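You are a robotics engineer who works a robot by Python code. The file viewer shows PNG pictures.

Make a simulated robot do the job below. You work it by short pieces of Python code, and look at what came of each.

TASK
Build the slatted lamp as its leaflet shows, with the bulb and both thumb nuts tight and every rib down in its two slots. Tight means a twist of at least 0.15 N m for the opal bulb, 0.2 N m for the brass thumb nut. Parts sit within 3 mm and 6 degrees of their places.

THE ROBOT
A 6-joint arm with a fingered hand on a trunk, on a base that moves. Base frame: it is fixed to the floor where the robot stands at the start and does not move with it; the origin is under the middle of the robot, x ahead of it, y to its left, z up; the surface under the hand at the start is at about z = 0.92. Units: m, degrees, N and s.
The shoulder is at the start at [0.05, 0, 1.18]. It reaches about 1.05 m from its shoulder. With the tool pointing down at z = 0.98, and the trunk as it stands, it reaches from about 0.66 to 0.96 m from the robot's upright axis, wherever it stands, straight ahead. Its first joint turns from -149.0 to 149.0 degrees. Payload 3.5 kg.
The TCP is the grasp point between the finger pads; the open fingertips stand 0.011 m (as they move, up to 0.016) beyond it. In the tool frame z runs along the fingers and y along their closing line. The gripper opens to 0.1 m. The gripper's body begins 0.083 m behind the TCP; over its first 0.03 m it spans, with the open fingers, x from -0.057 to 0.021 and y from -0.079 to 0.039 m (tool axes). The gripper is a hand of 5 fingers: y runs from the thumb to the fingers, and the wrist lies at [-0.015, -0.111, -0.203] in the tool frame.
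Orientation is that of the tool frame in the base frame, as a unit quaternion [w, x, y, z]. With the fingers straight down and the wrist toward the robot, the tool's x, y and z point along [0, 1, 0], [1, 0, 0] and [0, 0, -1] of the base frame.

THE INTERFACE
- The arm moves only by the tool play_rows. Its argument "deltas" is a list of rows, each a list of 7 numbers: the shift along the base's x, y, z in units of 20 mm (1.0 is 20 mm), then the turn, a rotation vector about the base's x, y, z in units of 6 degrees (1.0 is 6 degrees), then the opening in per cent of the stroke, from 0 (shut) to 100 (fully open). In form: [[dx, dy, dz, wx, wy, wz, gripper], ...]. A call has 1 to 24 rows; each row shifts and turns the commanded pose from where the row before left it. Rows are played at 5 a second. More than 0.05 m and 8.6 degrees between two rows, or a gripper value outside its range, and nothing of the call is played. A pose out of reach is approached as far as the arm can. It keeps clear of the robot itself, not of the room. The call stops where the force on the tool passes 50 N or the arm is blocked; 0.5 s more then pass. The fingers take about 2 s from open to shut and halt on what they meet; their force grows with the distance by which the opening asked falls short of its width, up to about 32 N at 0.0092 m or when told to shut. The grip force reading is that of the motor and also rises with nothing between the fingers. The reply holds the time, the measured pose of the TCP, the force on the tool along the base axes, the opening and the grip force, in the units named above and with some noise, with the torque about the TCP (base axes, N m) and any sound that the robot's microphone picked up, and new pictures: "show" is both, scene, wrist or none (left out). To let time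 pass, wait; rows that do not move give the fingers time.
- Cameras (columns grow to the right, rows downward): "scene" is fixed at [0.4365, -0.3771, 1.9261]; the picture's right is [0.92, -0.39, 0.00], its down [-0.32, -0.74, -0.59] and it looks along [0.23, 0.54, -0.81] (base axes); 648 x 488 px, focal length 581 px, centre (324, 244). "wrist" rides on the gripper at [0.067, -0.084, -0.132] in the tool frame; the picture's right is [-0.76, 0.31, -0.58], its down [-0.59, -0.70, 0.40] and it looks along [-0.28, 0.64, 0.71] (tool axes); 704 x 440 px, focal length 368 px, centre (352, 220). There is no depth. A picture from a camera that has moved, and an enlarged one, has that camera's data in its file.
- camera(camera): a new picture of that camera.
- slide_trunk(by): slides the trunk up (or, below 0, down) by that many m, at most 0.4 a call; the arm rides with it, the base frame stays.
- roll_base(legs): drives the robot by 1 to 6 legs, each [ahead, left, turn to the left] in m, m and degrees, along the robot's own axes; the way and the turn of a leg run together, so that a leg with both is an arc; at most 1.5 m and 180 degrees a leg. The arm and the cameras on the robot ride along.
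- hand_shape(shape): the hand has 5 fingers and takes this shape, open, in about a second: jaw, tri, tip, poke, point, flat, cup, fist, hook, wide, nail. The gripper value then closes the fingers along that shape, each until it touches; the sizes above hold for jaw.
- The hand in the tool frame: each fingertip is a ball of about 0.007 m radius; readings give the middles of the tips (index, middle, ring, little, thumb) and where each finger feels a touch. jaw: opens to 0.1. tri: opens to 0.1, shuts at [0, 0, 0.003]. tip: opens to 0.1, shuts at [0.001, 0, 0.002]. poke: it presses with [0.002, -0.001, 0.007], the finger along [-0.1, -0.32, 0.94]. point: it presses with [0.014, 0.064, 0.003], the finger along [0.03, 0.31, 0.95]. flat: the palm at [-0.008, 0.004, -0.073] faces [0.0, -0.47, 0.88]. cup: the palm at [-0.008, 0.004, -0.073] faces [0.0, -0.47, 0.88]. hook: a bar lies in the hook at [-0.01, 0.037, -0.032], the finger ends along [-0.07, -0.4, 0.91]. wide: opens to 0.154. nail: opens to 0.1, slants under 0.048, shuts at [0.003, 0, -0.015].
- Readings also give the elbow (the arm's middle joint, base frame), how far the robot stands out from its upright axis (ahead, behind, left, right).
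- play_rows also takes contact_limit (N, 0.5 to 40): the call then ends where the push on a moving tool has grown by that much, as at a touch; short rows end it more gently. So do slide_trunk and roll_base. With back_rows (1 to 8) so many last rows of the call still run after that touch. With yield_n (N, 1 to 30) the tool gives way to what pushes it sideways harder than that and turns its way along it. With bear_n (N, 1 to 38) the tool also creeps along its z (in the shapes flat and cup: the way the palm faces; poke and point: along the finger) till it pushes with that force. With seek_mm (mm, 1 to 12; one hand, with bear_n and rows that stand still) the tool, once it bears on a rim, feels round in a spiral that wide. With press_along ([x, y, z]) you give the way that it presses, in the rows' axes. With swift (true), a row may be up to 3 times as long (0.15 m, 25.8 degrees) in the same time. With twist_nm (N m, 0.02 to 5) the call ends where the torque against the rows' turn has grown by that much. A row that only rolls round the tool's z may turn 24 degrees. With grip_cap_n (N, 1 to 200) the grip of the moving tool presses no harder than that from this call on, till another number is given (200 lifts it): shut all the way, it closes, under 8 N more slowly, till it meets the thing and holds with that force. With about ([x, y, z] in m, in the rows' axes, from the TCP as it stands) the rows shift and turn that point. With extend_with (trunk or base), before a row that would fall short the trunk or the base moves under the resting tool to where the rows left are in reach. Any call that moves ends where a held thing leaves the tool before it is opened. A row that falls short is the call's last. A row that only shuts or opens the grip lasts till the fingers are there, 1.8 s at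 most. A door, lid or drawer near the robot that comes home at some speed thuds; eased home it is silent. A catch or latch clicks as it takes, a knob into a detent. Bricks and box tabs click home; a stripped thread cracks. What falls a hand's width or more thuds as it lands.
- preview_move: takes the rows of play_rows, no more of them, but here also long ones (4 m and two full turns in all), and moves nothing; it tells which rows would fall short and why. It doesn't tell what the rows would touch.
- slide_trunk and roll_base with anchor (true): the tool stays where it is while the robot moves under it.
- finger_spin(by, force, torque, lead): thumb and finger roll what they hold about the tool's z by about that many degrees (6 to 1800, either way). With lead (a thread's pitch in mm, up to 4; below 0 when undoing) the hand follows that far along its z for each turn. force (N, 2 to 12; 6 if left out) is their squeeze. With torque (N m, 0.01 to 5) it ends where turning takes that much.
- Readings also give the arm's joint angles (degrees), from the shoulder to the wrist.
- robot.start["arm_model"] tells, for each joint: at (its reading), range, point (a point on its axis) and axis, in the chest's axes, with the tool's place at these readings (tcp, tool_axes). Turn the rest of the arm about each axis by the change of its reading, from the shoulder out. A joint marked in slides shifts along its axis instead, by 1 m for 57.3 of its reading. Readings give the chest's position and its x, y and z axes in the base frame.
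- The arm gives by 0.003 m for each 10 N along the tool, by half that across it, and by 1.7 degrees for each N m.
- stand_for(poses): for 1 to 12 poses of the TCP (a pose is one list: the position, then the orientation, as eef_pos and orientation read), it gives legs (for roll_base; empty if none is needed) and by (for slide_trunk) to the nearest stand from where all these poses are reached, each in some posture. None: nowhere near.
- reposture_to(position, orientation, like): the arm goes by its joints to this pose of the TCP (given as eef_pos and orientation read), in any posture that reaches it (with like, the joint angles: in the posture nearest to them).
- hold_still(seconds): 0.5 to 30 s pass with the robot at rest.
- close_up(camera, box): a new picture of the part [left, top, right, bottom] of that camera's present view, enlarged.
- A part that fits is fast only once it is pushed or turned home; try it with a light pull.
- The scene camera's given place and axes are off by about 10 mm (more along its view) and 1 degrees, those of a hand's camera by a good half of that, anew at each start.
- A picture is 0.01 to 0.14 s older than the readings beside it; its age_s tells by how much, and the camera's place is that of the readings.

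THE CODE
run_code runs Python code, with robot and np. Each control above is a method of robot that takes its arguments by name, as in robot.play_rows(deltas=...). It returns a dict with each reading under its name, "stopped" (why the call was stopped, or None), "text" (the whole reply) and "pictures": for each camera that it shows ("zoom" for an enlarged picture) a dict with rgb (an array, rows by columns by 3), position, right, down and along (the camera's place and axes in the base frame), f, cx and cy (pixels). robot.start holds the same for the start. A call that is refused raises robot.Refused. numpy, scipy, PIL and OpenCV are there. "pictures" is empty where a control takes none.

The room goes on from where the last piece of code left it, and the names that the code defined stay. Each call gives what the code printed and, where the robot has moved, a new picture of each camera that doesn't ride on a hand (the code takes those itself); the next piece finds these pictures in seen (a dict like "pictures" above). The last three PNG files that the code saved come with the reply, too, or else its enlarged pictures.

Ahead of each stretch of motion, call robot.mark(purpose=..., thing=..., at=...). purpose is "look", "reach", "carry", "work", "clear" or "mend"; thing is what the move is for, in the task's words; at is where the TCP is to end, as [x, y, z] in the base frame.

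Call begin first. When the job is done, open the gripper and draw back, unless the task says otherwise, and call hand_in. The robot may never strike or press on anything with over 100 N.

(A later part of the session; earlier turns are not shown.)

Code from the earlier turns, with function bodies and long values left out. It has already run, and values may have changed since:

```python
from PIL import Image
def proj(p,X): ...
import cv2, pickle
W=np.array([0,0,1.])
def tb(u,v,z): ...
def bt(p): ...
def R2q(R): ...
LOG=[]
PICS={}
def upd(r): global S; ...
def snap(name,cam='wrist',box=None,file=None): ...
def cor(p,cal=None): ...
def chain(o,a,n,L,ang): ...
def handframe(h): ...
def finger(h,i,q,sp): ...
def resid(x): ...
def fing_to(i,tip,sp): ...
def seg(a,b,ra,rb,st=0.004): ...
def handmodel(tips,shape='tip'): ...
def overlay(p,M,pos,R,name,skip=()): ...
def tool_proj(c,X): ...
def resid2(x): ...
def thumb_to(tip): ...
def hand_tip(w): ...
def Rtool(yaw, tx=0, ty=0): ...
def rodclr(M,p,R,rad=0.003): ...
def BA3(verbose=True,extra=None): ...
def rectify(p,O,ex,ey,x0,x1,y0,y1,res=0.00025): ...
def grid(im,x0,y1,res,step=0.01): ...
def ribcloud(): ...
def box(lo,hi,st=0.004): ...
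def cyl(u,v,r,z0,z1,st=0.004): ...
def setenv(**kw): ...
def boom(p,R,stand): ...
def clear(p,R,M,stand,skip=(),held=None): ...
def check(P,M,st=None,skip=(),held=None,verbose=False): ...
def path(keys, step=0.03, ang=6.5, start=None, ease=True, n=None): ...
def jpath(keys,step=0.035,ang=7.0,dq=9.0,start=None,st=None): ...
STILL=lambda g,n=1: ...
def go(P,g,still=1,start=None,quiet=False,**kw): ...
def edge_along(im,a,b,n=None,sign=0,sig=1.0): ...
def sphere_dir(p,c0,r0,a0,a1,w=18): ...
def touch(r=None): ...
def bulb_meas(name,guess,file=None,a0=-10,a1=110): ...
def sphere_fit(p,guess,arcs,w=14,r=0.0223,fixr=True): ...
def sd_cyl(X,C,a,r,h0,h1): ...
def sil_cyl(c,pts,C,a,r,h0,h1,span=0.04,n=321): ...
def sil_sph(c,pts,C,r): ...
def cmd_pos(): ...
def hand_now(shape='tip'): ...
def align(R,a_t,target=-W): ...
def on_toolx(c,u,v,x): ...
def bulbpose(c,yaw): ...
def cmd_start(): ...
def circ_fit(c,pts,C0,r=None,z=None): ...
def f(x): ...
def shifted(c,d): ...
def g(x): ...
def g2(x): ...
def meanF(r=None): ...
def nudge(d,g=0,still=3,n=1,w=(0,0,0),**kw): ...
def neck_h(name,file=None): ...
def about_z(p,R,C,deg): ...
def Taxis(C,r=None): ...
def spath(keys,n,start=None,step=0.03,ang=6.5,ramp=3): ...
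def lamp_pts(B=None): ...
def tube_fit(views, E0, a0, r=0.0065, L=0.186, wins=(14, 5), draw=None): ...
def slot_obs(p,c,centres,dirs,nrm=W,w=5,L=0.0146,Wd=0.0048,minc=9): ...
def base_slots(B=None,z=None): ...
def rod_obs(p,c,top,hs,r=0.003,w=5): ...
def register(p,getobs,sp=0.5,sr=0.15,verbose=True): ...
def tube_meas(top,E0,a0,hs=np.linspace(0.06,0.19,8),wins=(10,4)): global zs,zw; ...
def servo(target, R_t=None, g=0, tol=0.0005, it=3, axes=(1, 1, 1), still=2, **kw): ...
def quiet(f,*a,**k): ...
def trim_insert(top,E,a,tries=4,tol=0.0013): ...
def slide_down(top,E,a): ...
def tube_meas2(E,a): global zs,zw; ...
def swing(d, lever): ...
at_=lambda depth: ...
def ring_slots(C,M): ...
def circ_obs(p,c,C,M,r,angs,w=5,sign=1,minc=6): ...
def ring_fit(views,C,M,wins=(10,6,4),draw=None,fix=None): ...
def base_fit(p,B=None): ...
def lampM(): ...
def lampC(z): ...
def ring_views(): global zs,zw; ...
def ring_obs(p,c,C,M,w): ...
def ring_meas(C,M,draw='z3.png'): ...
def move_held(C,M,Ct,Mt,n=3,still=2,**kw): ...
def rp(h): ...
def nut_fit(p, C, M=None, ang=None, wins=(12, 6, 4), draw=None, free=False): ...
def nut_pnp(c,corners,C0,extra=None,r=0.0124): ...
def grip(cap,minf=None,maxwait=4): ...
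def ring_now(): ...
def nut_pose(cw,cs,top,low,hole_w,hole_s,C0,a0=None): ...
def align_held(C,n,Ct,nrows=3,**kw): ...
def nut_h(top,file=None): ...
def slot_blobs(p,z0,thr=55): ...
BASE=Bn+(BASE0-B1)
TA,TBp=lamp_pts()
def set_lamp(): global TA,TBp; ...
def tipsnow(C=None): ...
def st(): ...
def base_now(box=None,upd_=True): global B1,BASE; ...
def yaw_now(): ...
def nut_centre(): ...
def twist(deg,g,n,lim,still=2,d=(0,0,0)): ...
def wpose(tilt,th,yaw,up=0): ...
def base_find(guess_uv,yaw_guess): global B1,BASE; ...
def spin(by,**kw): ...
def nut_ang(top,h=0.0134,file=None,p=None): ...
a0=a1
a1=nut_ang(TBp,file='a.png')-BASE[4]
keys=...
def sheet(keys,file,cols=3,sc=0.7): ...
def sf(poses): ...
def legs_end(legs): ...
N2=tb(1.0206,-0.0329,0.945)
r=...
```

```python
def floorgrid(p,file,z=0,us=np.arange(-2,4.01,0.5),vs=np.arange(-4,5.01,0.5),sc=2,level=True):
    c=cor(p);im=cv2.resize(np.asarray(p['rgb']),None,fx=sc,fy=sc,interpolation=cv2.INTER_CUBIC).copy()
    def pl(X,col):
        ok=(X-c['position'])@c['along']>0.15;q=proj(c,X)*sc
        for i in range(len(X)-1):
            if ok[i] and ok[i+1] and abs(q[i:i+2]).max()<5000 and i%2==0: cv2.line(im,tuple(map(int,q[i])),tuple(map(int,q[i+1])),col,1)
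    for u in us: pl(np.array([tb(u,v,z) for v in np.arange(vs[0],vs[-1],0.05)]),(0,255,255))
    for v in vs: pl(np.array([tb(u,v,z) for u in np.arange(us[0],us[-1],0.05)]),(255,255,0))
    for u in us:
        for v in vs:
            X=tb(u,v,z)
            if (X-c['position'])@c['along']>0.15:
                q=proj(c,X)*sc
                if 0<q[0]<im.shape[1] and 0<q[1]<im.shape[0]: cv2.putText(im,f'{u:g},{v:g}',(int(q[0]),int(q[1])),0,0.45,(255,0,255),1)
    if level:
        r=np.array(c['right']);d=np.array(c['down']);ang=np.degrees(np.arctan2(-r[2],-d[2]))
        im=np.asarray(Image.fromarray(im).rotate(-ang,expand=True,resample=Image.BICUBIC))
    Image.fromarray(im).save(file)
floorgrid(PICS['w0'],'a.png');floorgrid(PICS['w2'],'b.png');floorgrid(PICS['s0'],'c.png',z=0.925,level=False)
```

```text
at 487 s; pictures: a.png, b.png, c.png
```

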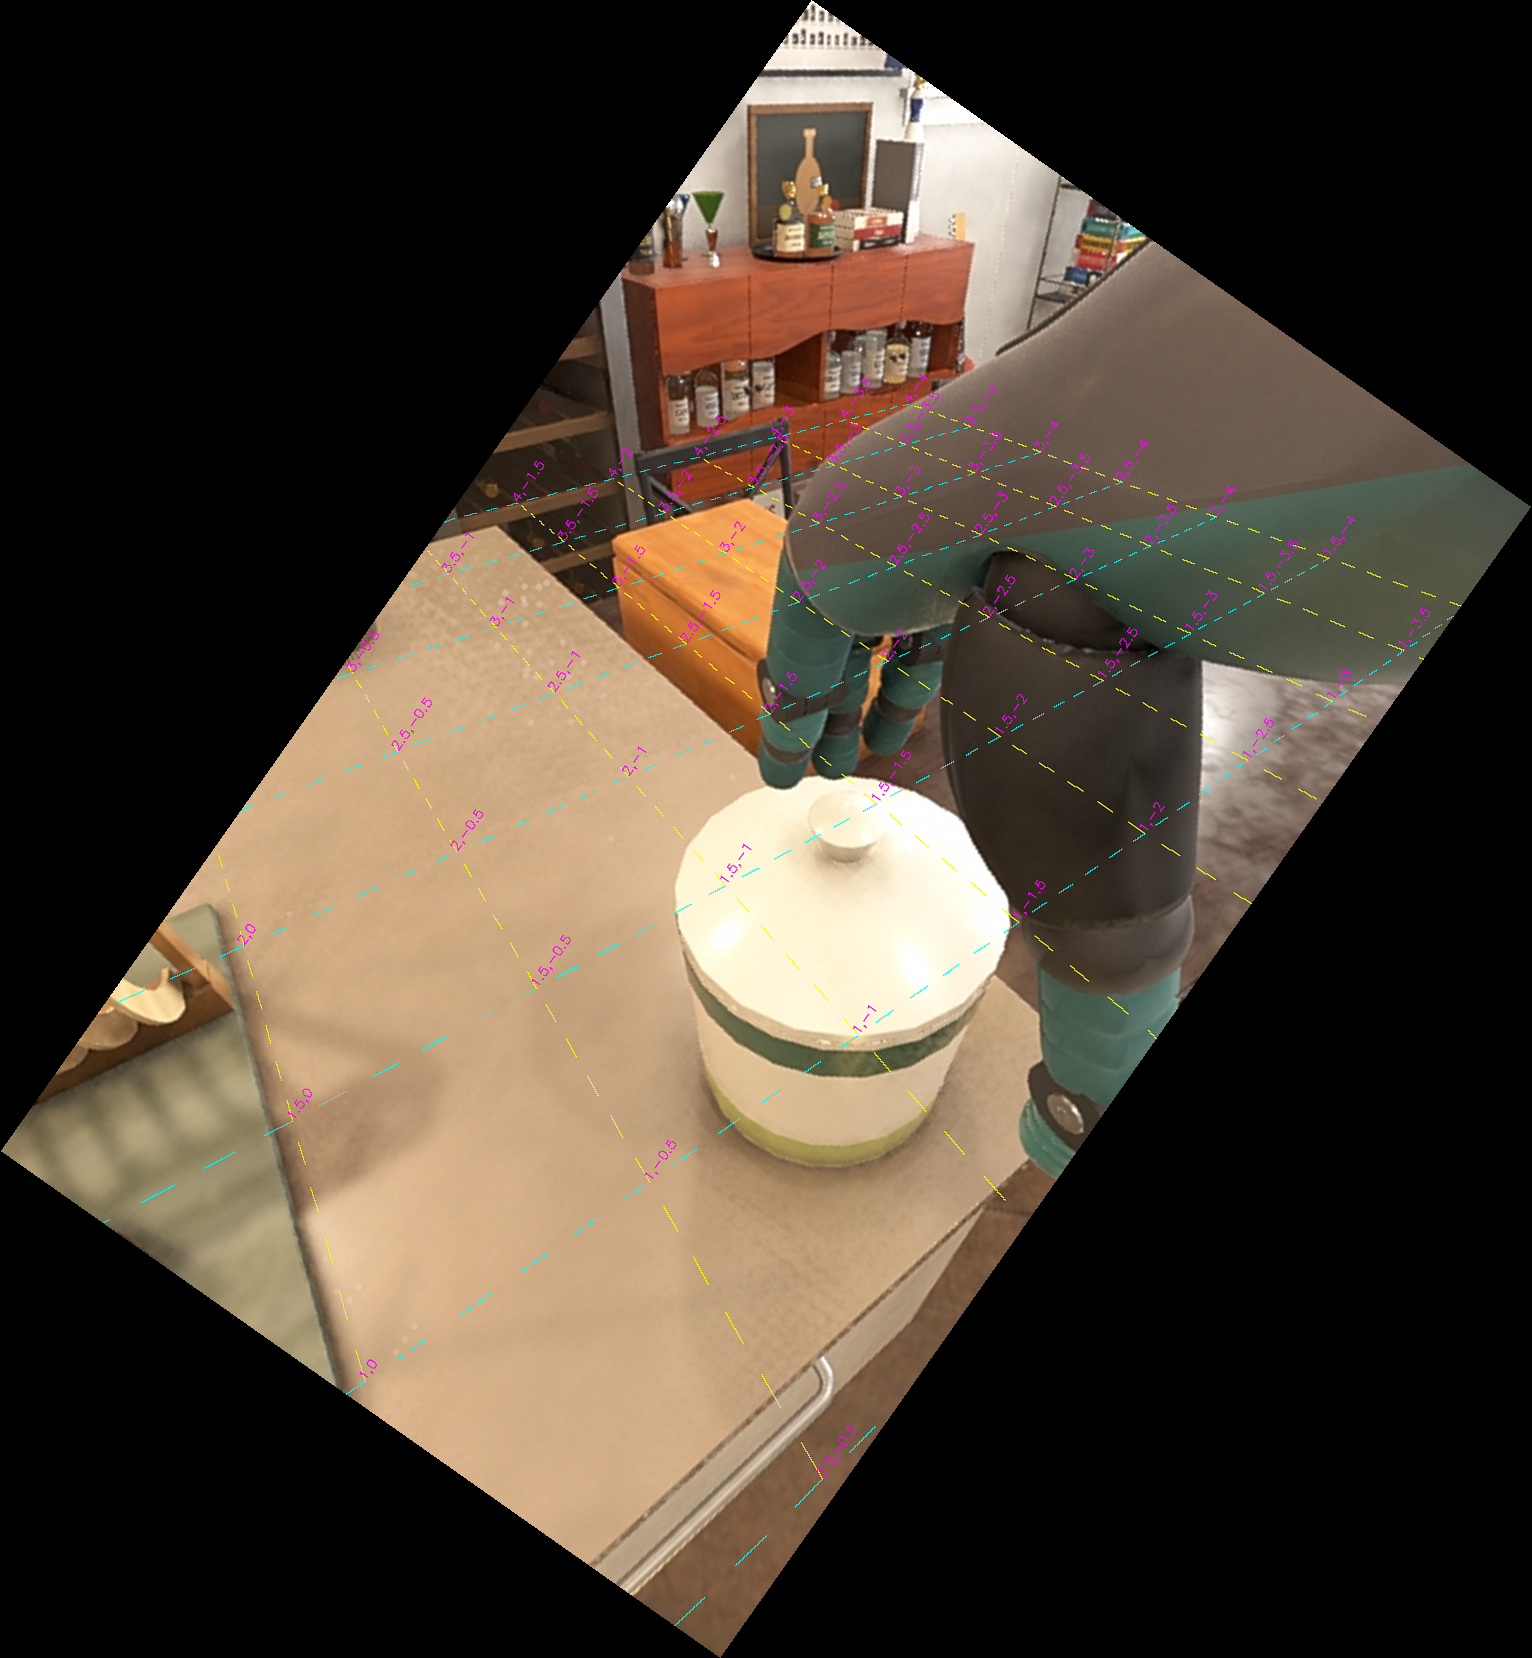

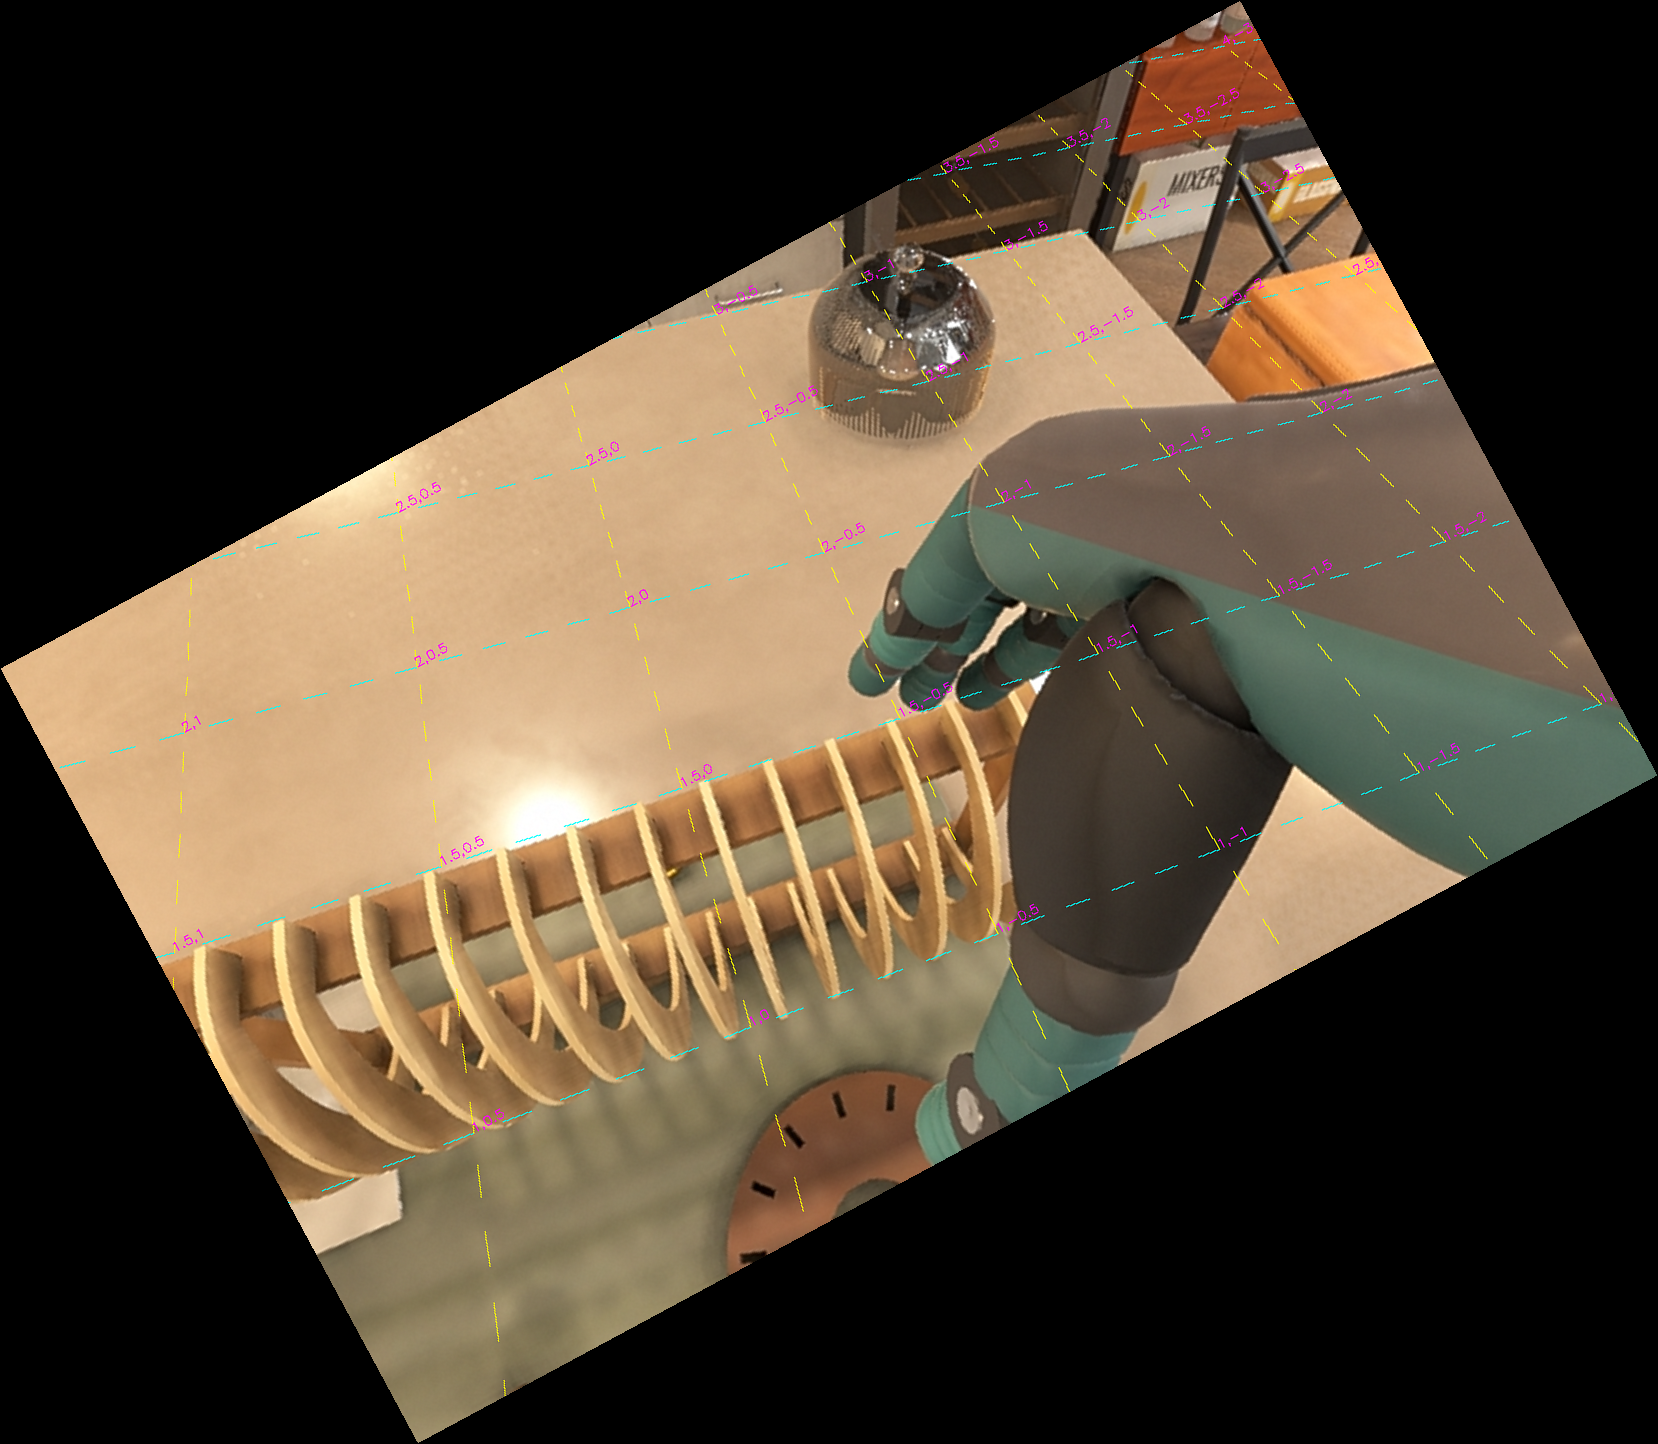

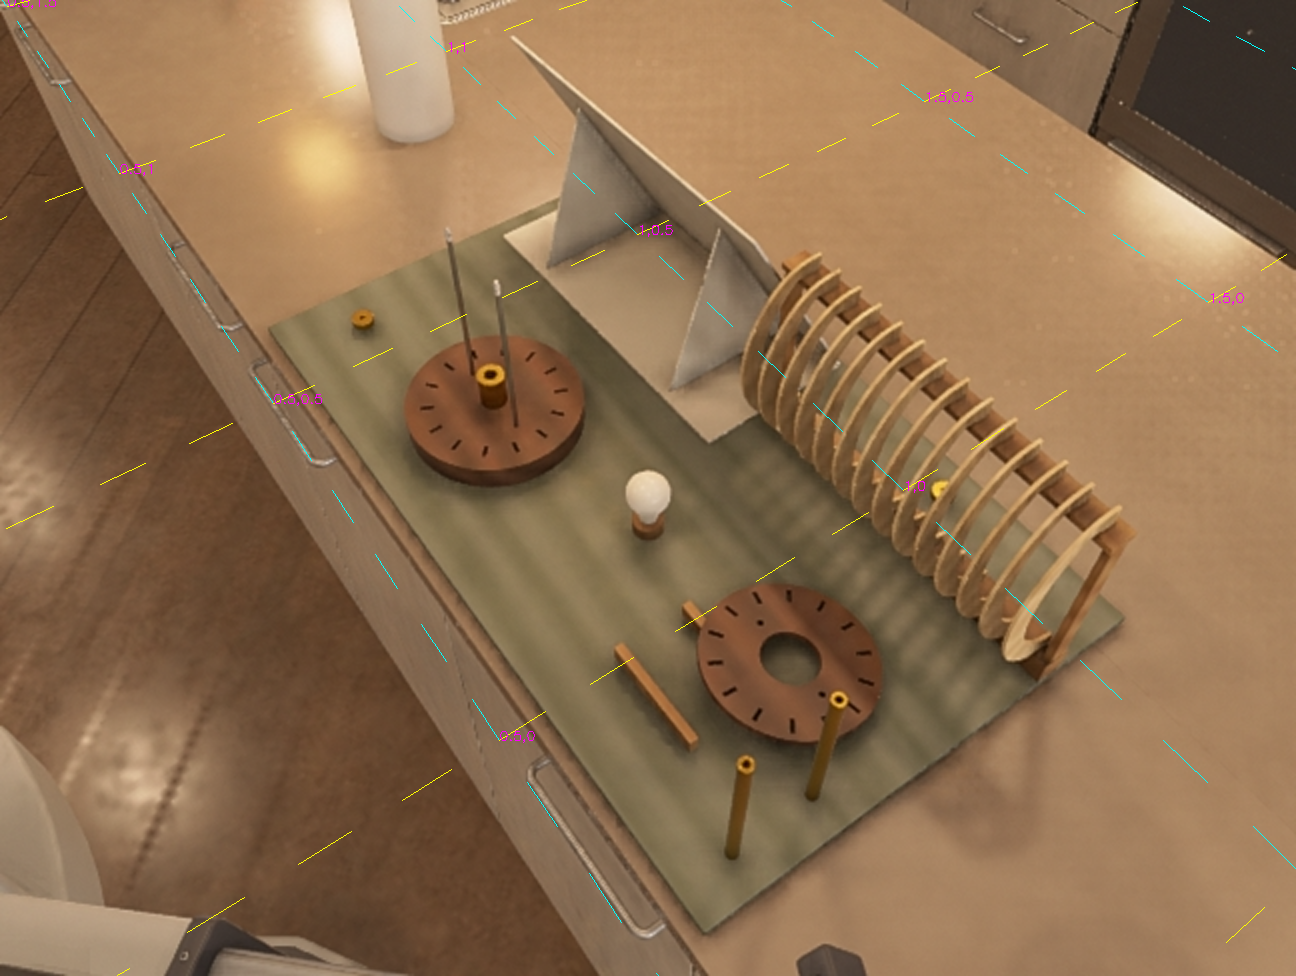

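```python
for l in LOG:
    if l.get('time') and 196<l['time']<246:
        t=[x for x in l['text'].split('\n') if x.startswith(('touch','sound'))]
        print(l['time'],l.get('shape'),bt(np.array(l['eef_pos'])),l['width'],l['grip_force'],l['stopped'],t)
for l in LOG:
    if 'legs' in l.get('text','') or 'leg' in str(l.get('stopped')): print(l['text'][:600])
xy=None
for l in LOG:
    if l.get('robot x, y, heading') and (xy is None or np.linalg.norm(np.array(l['robot x, y, heading'])[:2]-xy[:2])>0.01): xy=np.array(l['robot x, y, heading']);print(l['time'],xy)
```

```text
197.5 tri [ 0.7077 -0.0993  0.9899] 0.0762 0.0 None []
198.8 tri [ 0.703  -0.0989  0.9627] 0.0762 0.0 None []
199.5 tri [ 0.7054 -0.0977  0.9603] 0.0762 0.0 None []
201.0 tri [ 0.7054 -0.0978  0.9604] 0.0543 15.8 None ['touch: [[0.011, 0.0286, 0.0022], [-0.0111, 0.029, 0.0042], -, -, [0.0, -0.0303, 0.0032]]']
202.4 tri [ 0.7041 -0.0925  1.0294] 0.0525 16.2 None ['touch: [[0.0094, 0.0291, 0.0024], [-0.0101, 0.0289, 0.003], -, -, [0.0001, -0.0304, 0.0028]]']
207.1 tri [0.6401 0.3323 1.1907] 0.0518 16.2 None ['touch: [[0.01, 0.0285, 0.0023], [-0.0096, 0.0288, 0.004], -, -, [0.0007, -0.0295, 0.0032]]']
208.1 tri [0.6371 0.3312 1.1764] 0.0519 16.2 None ['touch: [[0.0117, 0.0292, 0.0021], [-0.0113, 0.0296, 0.0038], -, -, [-0.0011, -0.0306, 0.003]]']
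209.7 tri [0.6371 0.3324 1.1622] 0.0518 15.8 None ['touch: [[0.0109, 0.0289, 0.002], [-0.0109, 0.029, 0.0041], -, -, [-0.0003, -0.0304, 0.003]]']
211.3 tri [0.6365 0.3326 1.1511] 0.0515 16.1 None ['touch: [[0.0107, 0.0293, 0.0018], [-0.0106, 0.03, 0.0043], -, -, [0.0002, -0.0296, 0.0033]]']
213.0 tri [0.6361 0.3316 1.1512] 0.0712 0.1 None []
214.5 tri [0.6249 0.3832 1.2015] 0.0712 0.0 None []
215.4 tip [0.6248 0.3832 1.2014] 0.0993 0.1 None []
218.4 tip [0.6384 0.5462 0.9851] 0.0416 0.1 None []
220.1 tip [0.5881 0.5551 0.9455] 0.0421 0.0 None []
220.6 tip [0.5881 0.5551 0.9457] 0.0421 0.2 None []
221.5 tip [0.5693 0.5591 0.944 ] 0.0416 0.1 None []
223.4 tip [0.5695 0.5591 0.944 ] 0.0209 12.4 None ['touch: [[0.0014, 0.0143, 0.0037], -, -, -, [0.001, -0.0104, 0.0026]]']
227.0 tip [0.6955 0.3796 1.1943] 0.0164 12.0 None ['touch: [[0.0002, 0.0127, 0.0037], -, -, -, [0.0017, -0.0109, 0.0025]]']
228.1 tip [0.6934 0.3791 1.1839] 0.0161 12.4 None ['touch: [[0.0004, 0.0133, 0.0044], -, -, -, [0.0008, -0.0109, 0.0038]]']
229.5 tip [0.6911 0.3803 1.1759] 0.0161 11.8 None ['touch: [[0.0, 0.0131, 0.0041], -, -, -, [0.0002, -0.0107, 0.0024]]']
231.0 tip [0.6936 0.38   1.1713] 0.0153 11.7 None ['touch: [[-0.0002, 0.013, 0.0037], -, -, -, [-0.0003, -0.0107, 0.003]]']
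231.5 tip [0.6934 0.3798 1.1709] 0.0162 12.3 None ['touch: [[0.0001, 0.0133, 0.0035], -, -, -, [-0.0004, -0.0111, 0.0032]]']
244.2 tip [0.6928 0.3784 1.1708] 0.0239 0.0 None []
1.5 [ 0.1372  0.0788 12.4   ]
11.1 [-0.0023  0.0458 12.5   ]
at 487 s; pictures: none, as the robot has not moved
```

```python
c0=cmd_start();p,R=c0
keys=[(p+W*0.03,R),(tb(0.60,0.33,1.27),Rtool(0)),(tb(0.52,-0.05,1.30),Rtool(-80,8))]
P=jpath(keys,step=0.045,ang=8,start=c0)
check(P,hand_now('tip'),verbose=False);check(P[3:],hand_now('tip'))
robot.mark(purpose='clear',thing='brass thumb nut',at=list(map(float,keys[-1][0])))
r=go(P,34,still=2,start=c0)
z=snap('d0');floorgrid(z,'a.png');print(S['stands out'])
```

```text
n 15 qmin [ -36.   110.9    2.2  -49.  -111.2   20.2] qmax [ -4.2 126.2   7.4 -13.1 -76.3  59.6] dq 4.1 clear (0.0167, 'nutB', 't2') at 0
n 12 qmin [ -31.8  120.3    2.2  -49.  -111.2   26.9] qmax [ -4.2 126.2   5.7 -18.4 -87.6  59.6] dq 3.8 clear (0.1043, 'ring', 'f02') at 0
t 491.5 stop None at [ 0.5196 -0.0486  1.3006] err mm [-0.4  1.4  0.6] deg [-0.06 -0.07 -0.12] F [-0.  -0.1  0.1] w 0.0366 gf 0.1
[0.568, 0.327, 0.314, 0.31]
at 491 s; pictures: scene, a.png
```

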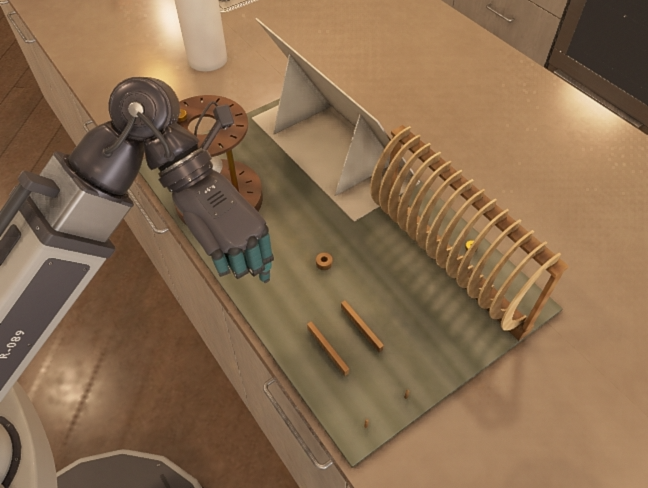

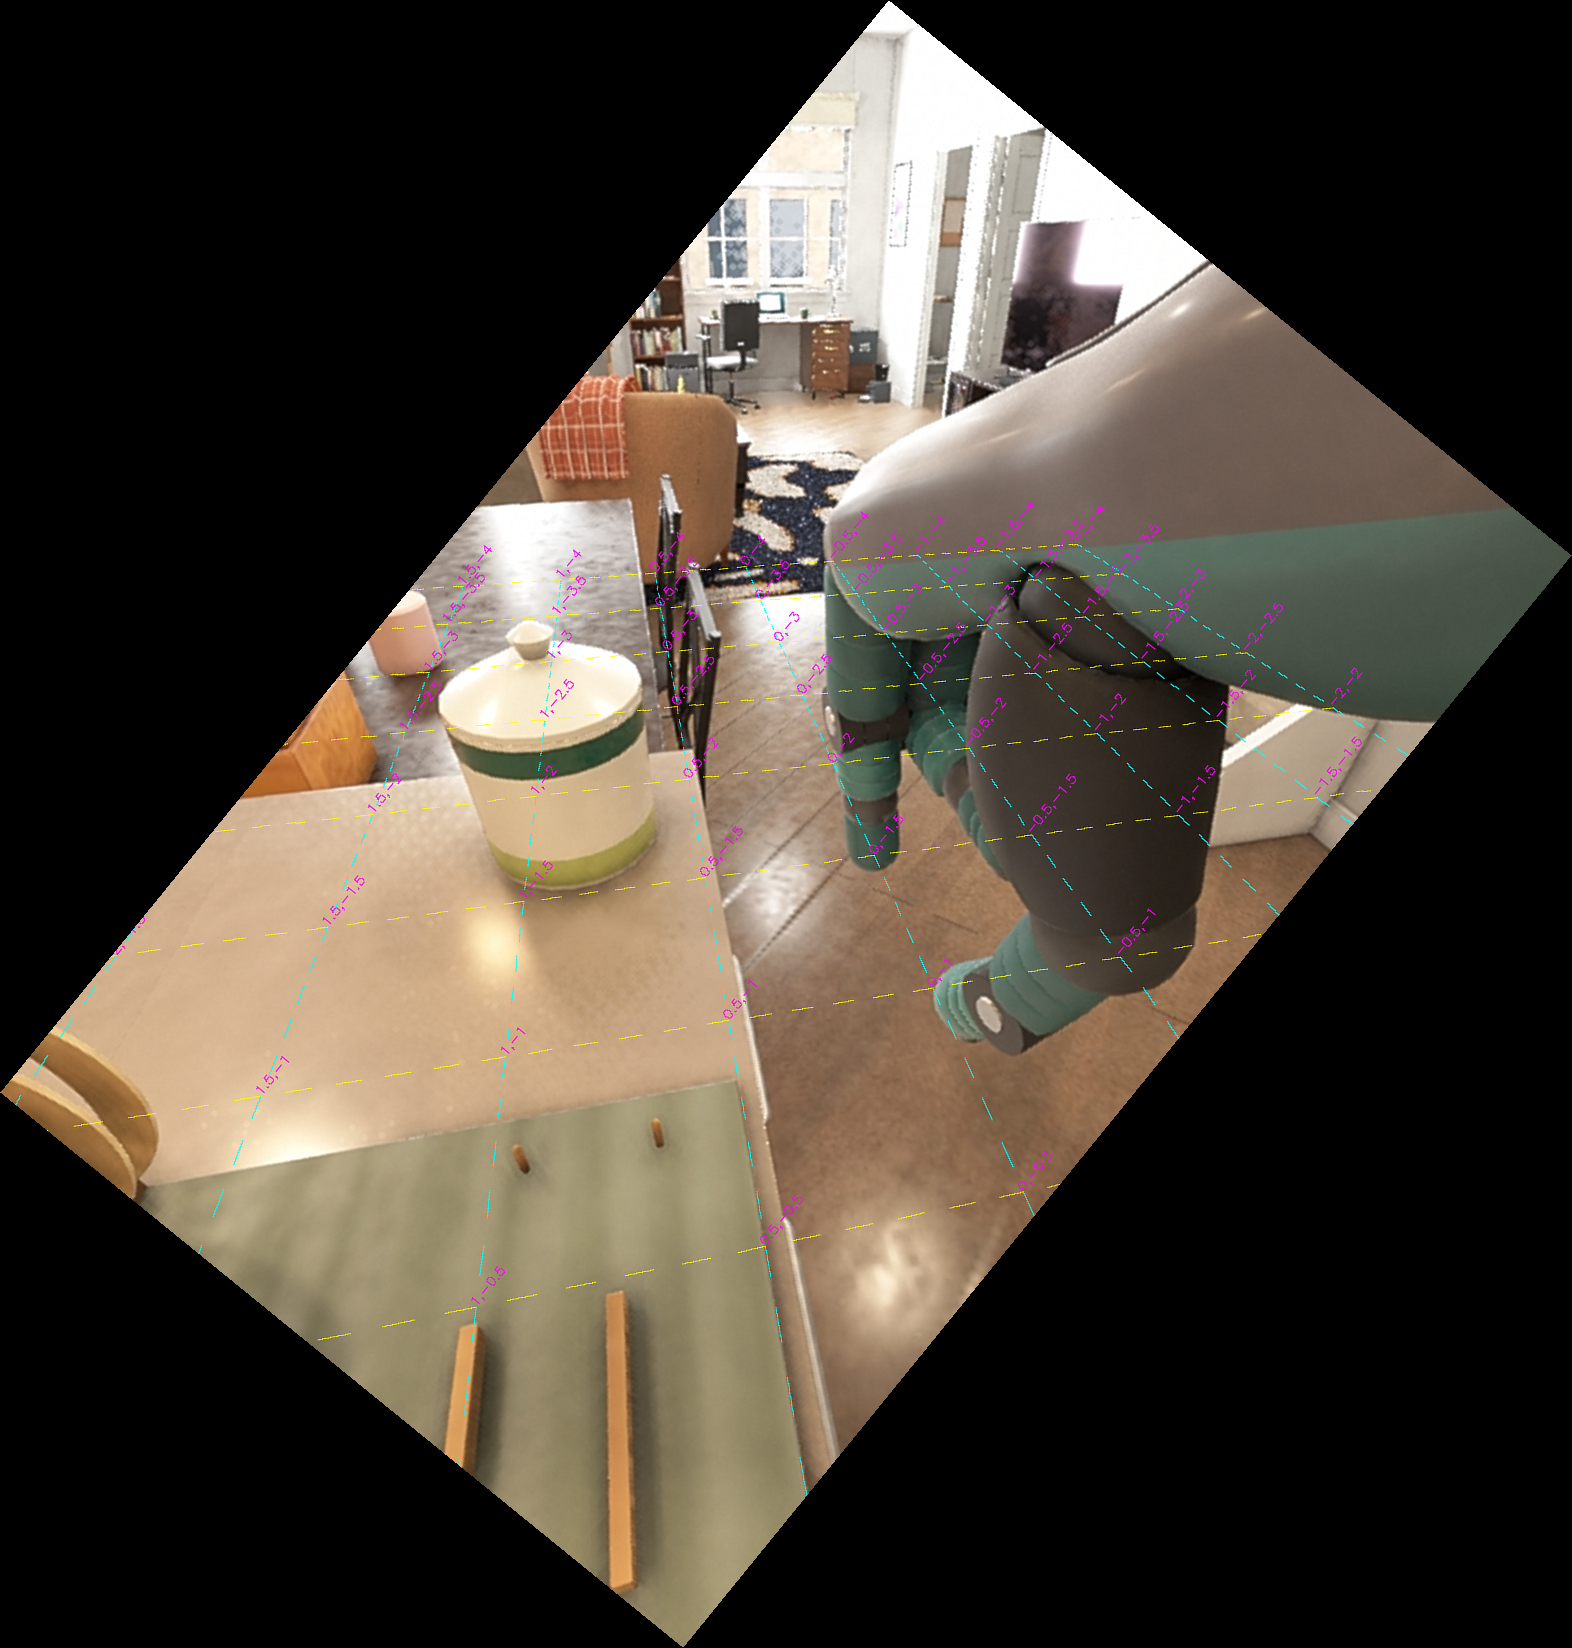

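```python
c0=cmd_start()
keys=[(tb(0.60,0.06,1.30),Rtool(10,4)),(tb(0.50,0.20,1.30),Rtool(100,8))]
P=jpath(keys,step=0.045,ang=8.4,dq=10,start=c0)
check(P,hand_now('tip'))
robot.mark(purpose='look',thing='brass thumb nut',at=list(map(float,keys[-1][0])))
r=go(P,34,still=2,start=c0)
z=snap('d1');floorgrid(z,'a.png');print(S['stands out'])
```

```text
n 23 qmin [  -3.7  122.7    2.2  -46.3 -117.6  -70.3] qmax [  3.8 127.    4.8  52.2 -86.8  56.7] dq 6.8 clear (9, '', '') at 0
t 495.9 stop None at [0.5473 0.1641 1.2978] err mm [ 47.3 -35.9  -2.2] deg [ -3.31   0.21 -32.42] F [0.2 0.1 0. ] w 0.0366 gf 0.1
[0.598, 0.327, 0.314, 0.31]
at 496 s; pictures: scene, a.png
```

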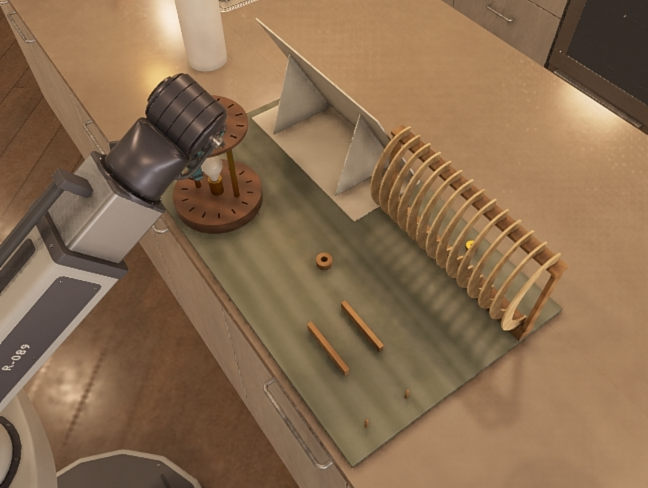

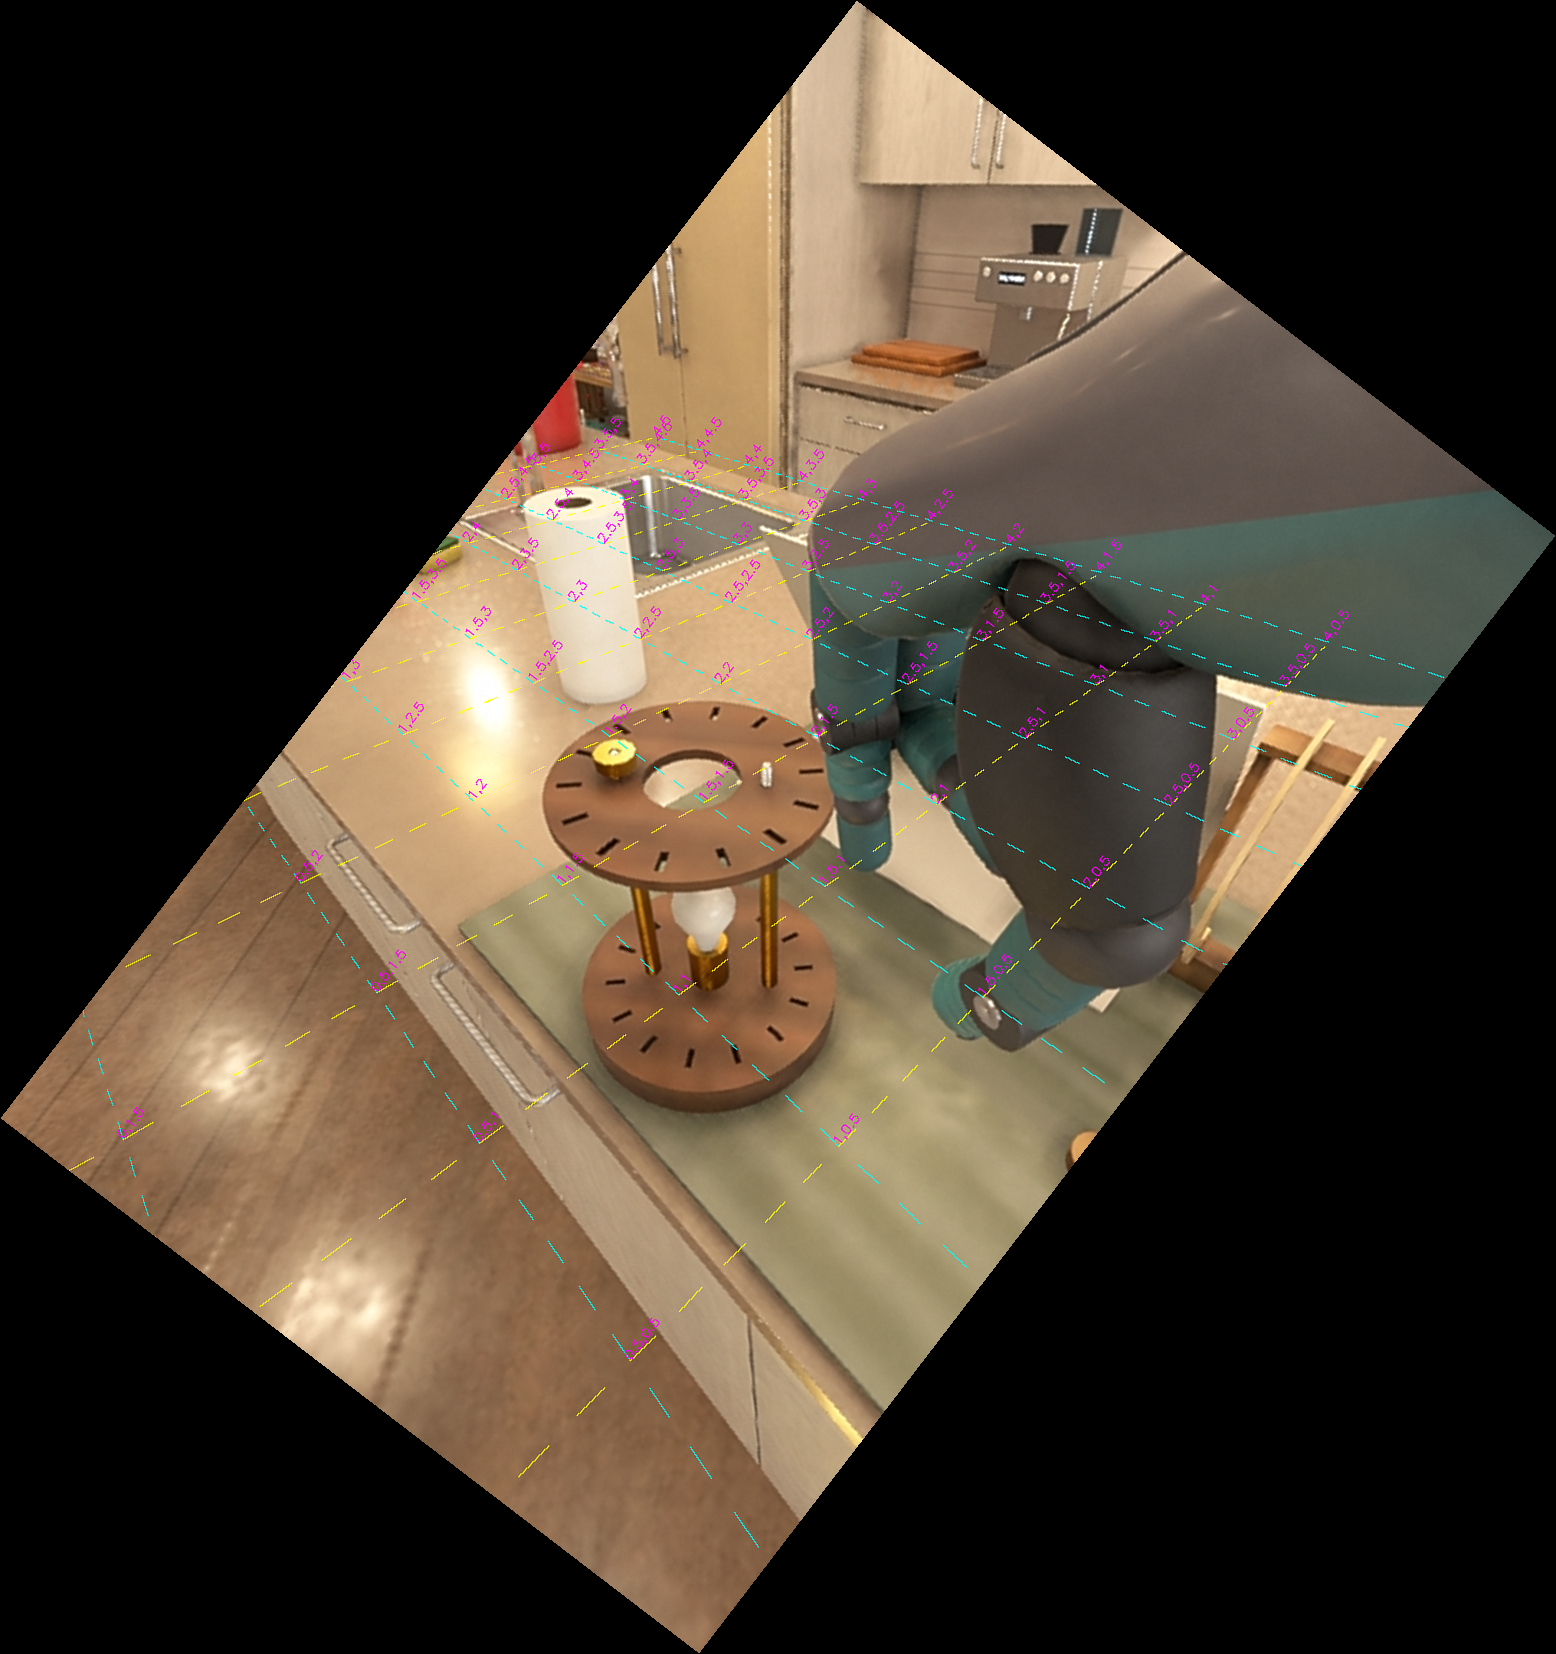

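```python
for l in LOG[-2:]: print(l['text'],'\n')
c=cor(PICS['d1'])
z=snap('d1z',box=[200,0,460,162],file='a.png')
```

```text
time: 495.7
eef_pos: [0.5002, 0.2761, 1.2979]
orientation: [0.006, 0.089, 0.995, 0.041]
contact_force: [-0.3, 0.8, 0.3]
ft_torque: [0.02, -0.02, 0.0]
width: 0.0366
grip_force: 0.0
shape: tip
fingertips: [[0.0003, 0.0241, 0.0028], [-0.0082, -0.0109, -0.032], [-0.0237, -0.0171, -0.0398], [-0.033, -0.0155, -0.0492], [-0.0003, -0.0242, 0.0032]]
joint angles: [1.3, 124.7, 0.0, 3.8, 39.4, -102.8, -52.0]
elbow: [0.4112, 0.1328, 1.437]
out of reach, approached as far as the arm can: row 19 (row 19: the arm would meet the robot's body; short by 0.009 m and 5.0 degrees)
joints allow a turn about the tool's z of: [130.0, 0.0]
trunk travel left (down, up): [-0.675, 0.035]
robot x, y, heading: [-0.0019, 0.0459, 12.5]
stands out: [0.597, 0.327, 0.314, 0.31]
chest position: [0.0024, 0.051, 1.1807]
chest axes: [[0.9766, 0.2152, 0.0009], [-0.2152, 0.9766, -0.0007], [-0.001, 0.0005, 1.0]]
stops so far: 1, the hardest at 59 N 

time: 495.9
eef_pos: [0.5003, 0.2761, 1.2978]
orientation: [0.005, 0.089, 0.995, 0.041]
contact_force: [0.2, 0.1, 0.0]
mean force: [0.72, -0.19, 0.09]
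ft_torque: [0.02, -0.01, -0.01]
width: 0.0366
grip_force: 0.1
shape: tip
fingertips: [[0.0003, 0.0241, 0.0028], [-0.0082, -0.0109, -0.032], [-0.0237, -0.0171, -0.0398], [-0.033, -0.0155, -0.0492], [-0.0003, -0.0242, 0.0032]]
joint angles: [1.3, 124.7, 0.0, 3.8, 39.5, -102.9, -51.9]
elbow: [0.4112, 0.1328, 1.437]
joints allow a turn about the tool's z of: [130.0, 0.0]
trunk travel left (down, up): [-0.675, 0.035]
robot x, y, heading: [-0.0019, 0.0459, 12.5]
stands out: [0.598, 0.327, 0.314, 0.31]
chest position: [0.0025, 0.0511, 1.1807]
chest axes: [[0.9766, 0.2152, 0.0009], [-0.2152, 0.9766, -0.0007], [-0.001, 0.0005, 1.0]]
stops so far: 1, the hardest at 59 N
at 496 s; pictures: a.png
```

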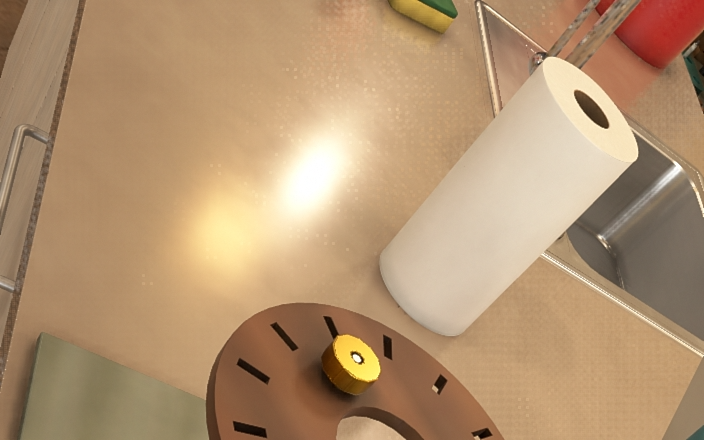

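```python
def base_tb():
    x,y,h=S['robot x, y, heading'];q=bt(np.array([x,y,0]));return np.array([q[0],q[1],h-12.2])
def legs_to(wps,start=None):
    cur=np.array(base_tb() if start is None else start,float);L=[]
    for w in wps:
        w=np.array(w,float);dth=(w[2]-cur[2]+180)%360-180;th=np.radians(dth);h=np.radians(cur[2])
        d=np.array([[np.cos(h),np.sin(h)],[-np.sin(h),np.cos(h)]])@(w[:2]-cur[:2])
        Vm=np.eye(2) if abs(th)<1e-4 else np.array([[np.sin(th),-(1-np.cos(th))],[1-np.cos(th),np.sin(th)]])/th
        a=np.linalg.solve(Vm,d);L.append([float(a[0]),float(a[1]),float(dth)]);cur=w
    return L
def drive(wps,**kw):
    L=legs_to(wps);r=upd(robot.roll_base(legs=L,**kw));print('t',r['time'],r['stopped'],'base',base_tb().round(3),'want',wps[-1],'w',r['width'],'gf',r['grip_force'],[l for l in r['text'].split('\n') if l.startswith(('touch','sound','leg','bump'))]);return r
print(base_tb())
robot.mark(purpose='reach',thing='brass thumb nut',at=list(map(float,N2)))
r=drive([(-0.02,0.5,40),(0.0,1.3,45)])
z=snap('d2');floorgrid(z,'a.png');print(r['text'])
```

```text
[0.0078 0.0453 0.3   ]
t 502.9 None base [ 0.017  1.31  44.2  ] want (0.0, 1.3, 45) w 0.0366 gf 0.0 []
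time: 502.9
eef_pos: [-0.0553, 1.7884, 1.2989]
orientation: [-0.01, -0.289, 0.957, 0.04]
contact_force: [0.4, -0.2, -0.5]
ft_torque: [0.02, -0.02, 0.02]
width: 0.0366
grip_force: 0.0
shape: tip
fingertips: [[0.0003, 0.0241, 0.0028], [-0.0082, -0.0109, -0.032], [-0.0237, -0.0171, -0.0398], [-0.033, -0.0155, -0.0492], [-0.0003, -0.0242, 0.0032]]
joint angles: [1.3, 124.7, 0.0, 3.8, 39.5, -102.8, -51.9]
elbow: [-0.0173, 1.6214, 1.4359]
trunk travel left (down, up): [-0.675, 0.035]
robot x, y, heading: [-0.2606, 1.2835, 56.4]
stands out: [0.598, 0.332, 0.315, 0.318]
chest position: [-0.2576, 1.2812, 1.1802]
chest axes: [[0.5552, 0.8317, 0.0008], [-0.8317, 0.5552, -0.0008], [-0.0011, -0.0003, 1.0]]
stops so far: 1, the hardest at 59 N
at 503 s; pictures: scene, a.png
```

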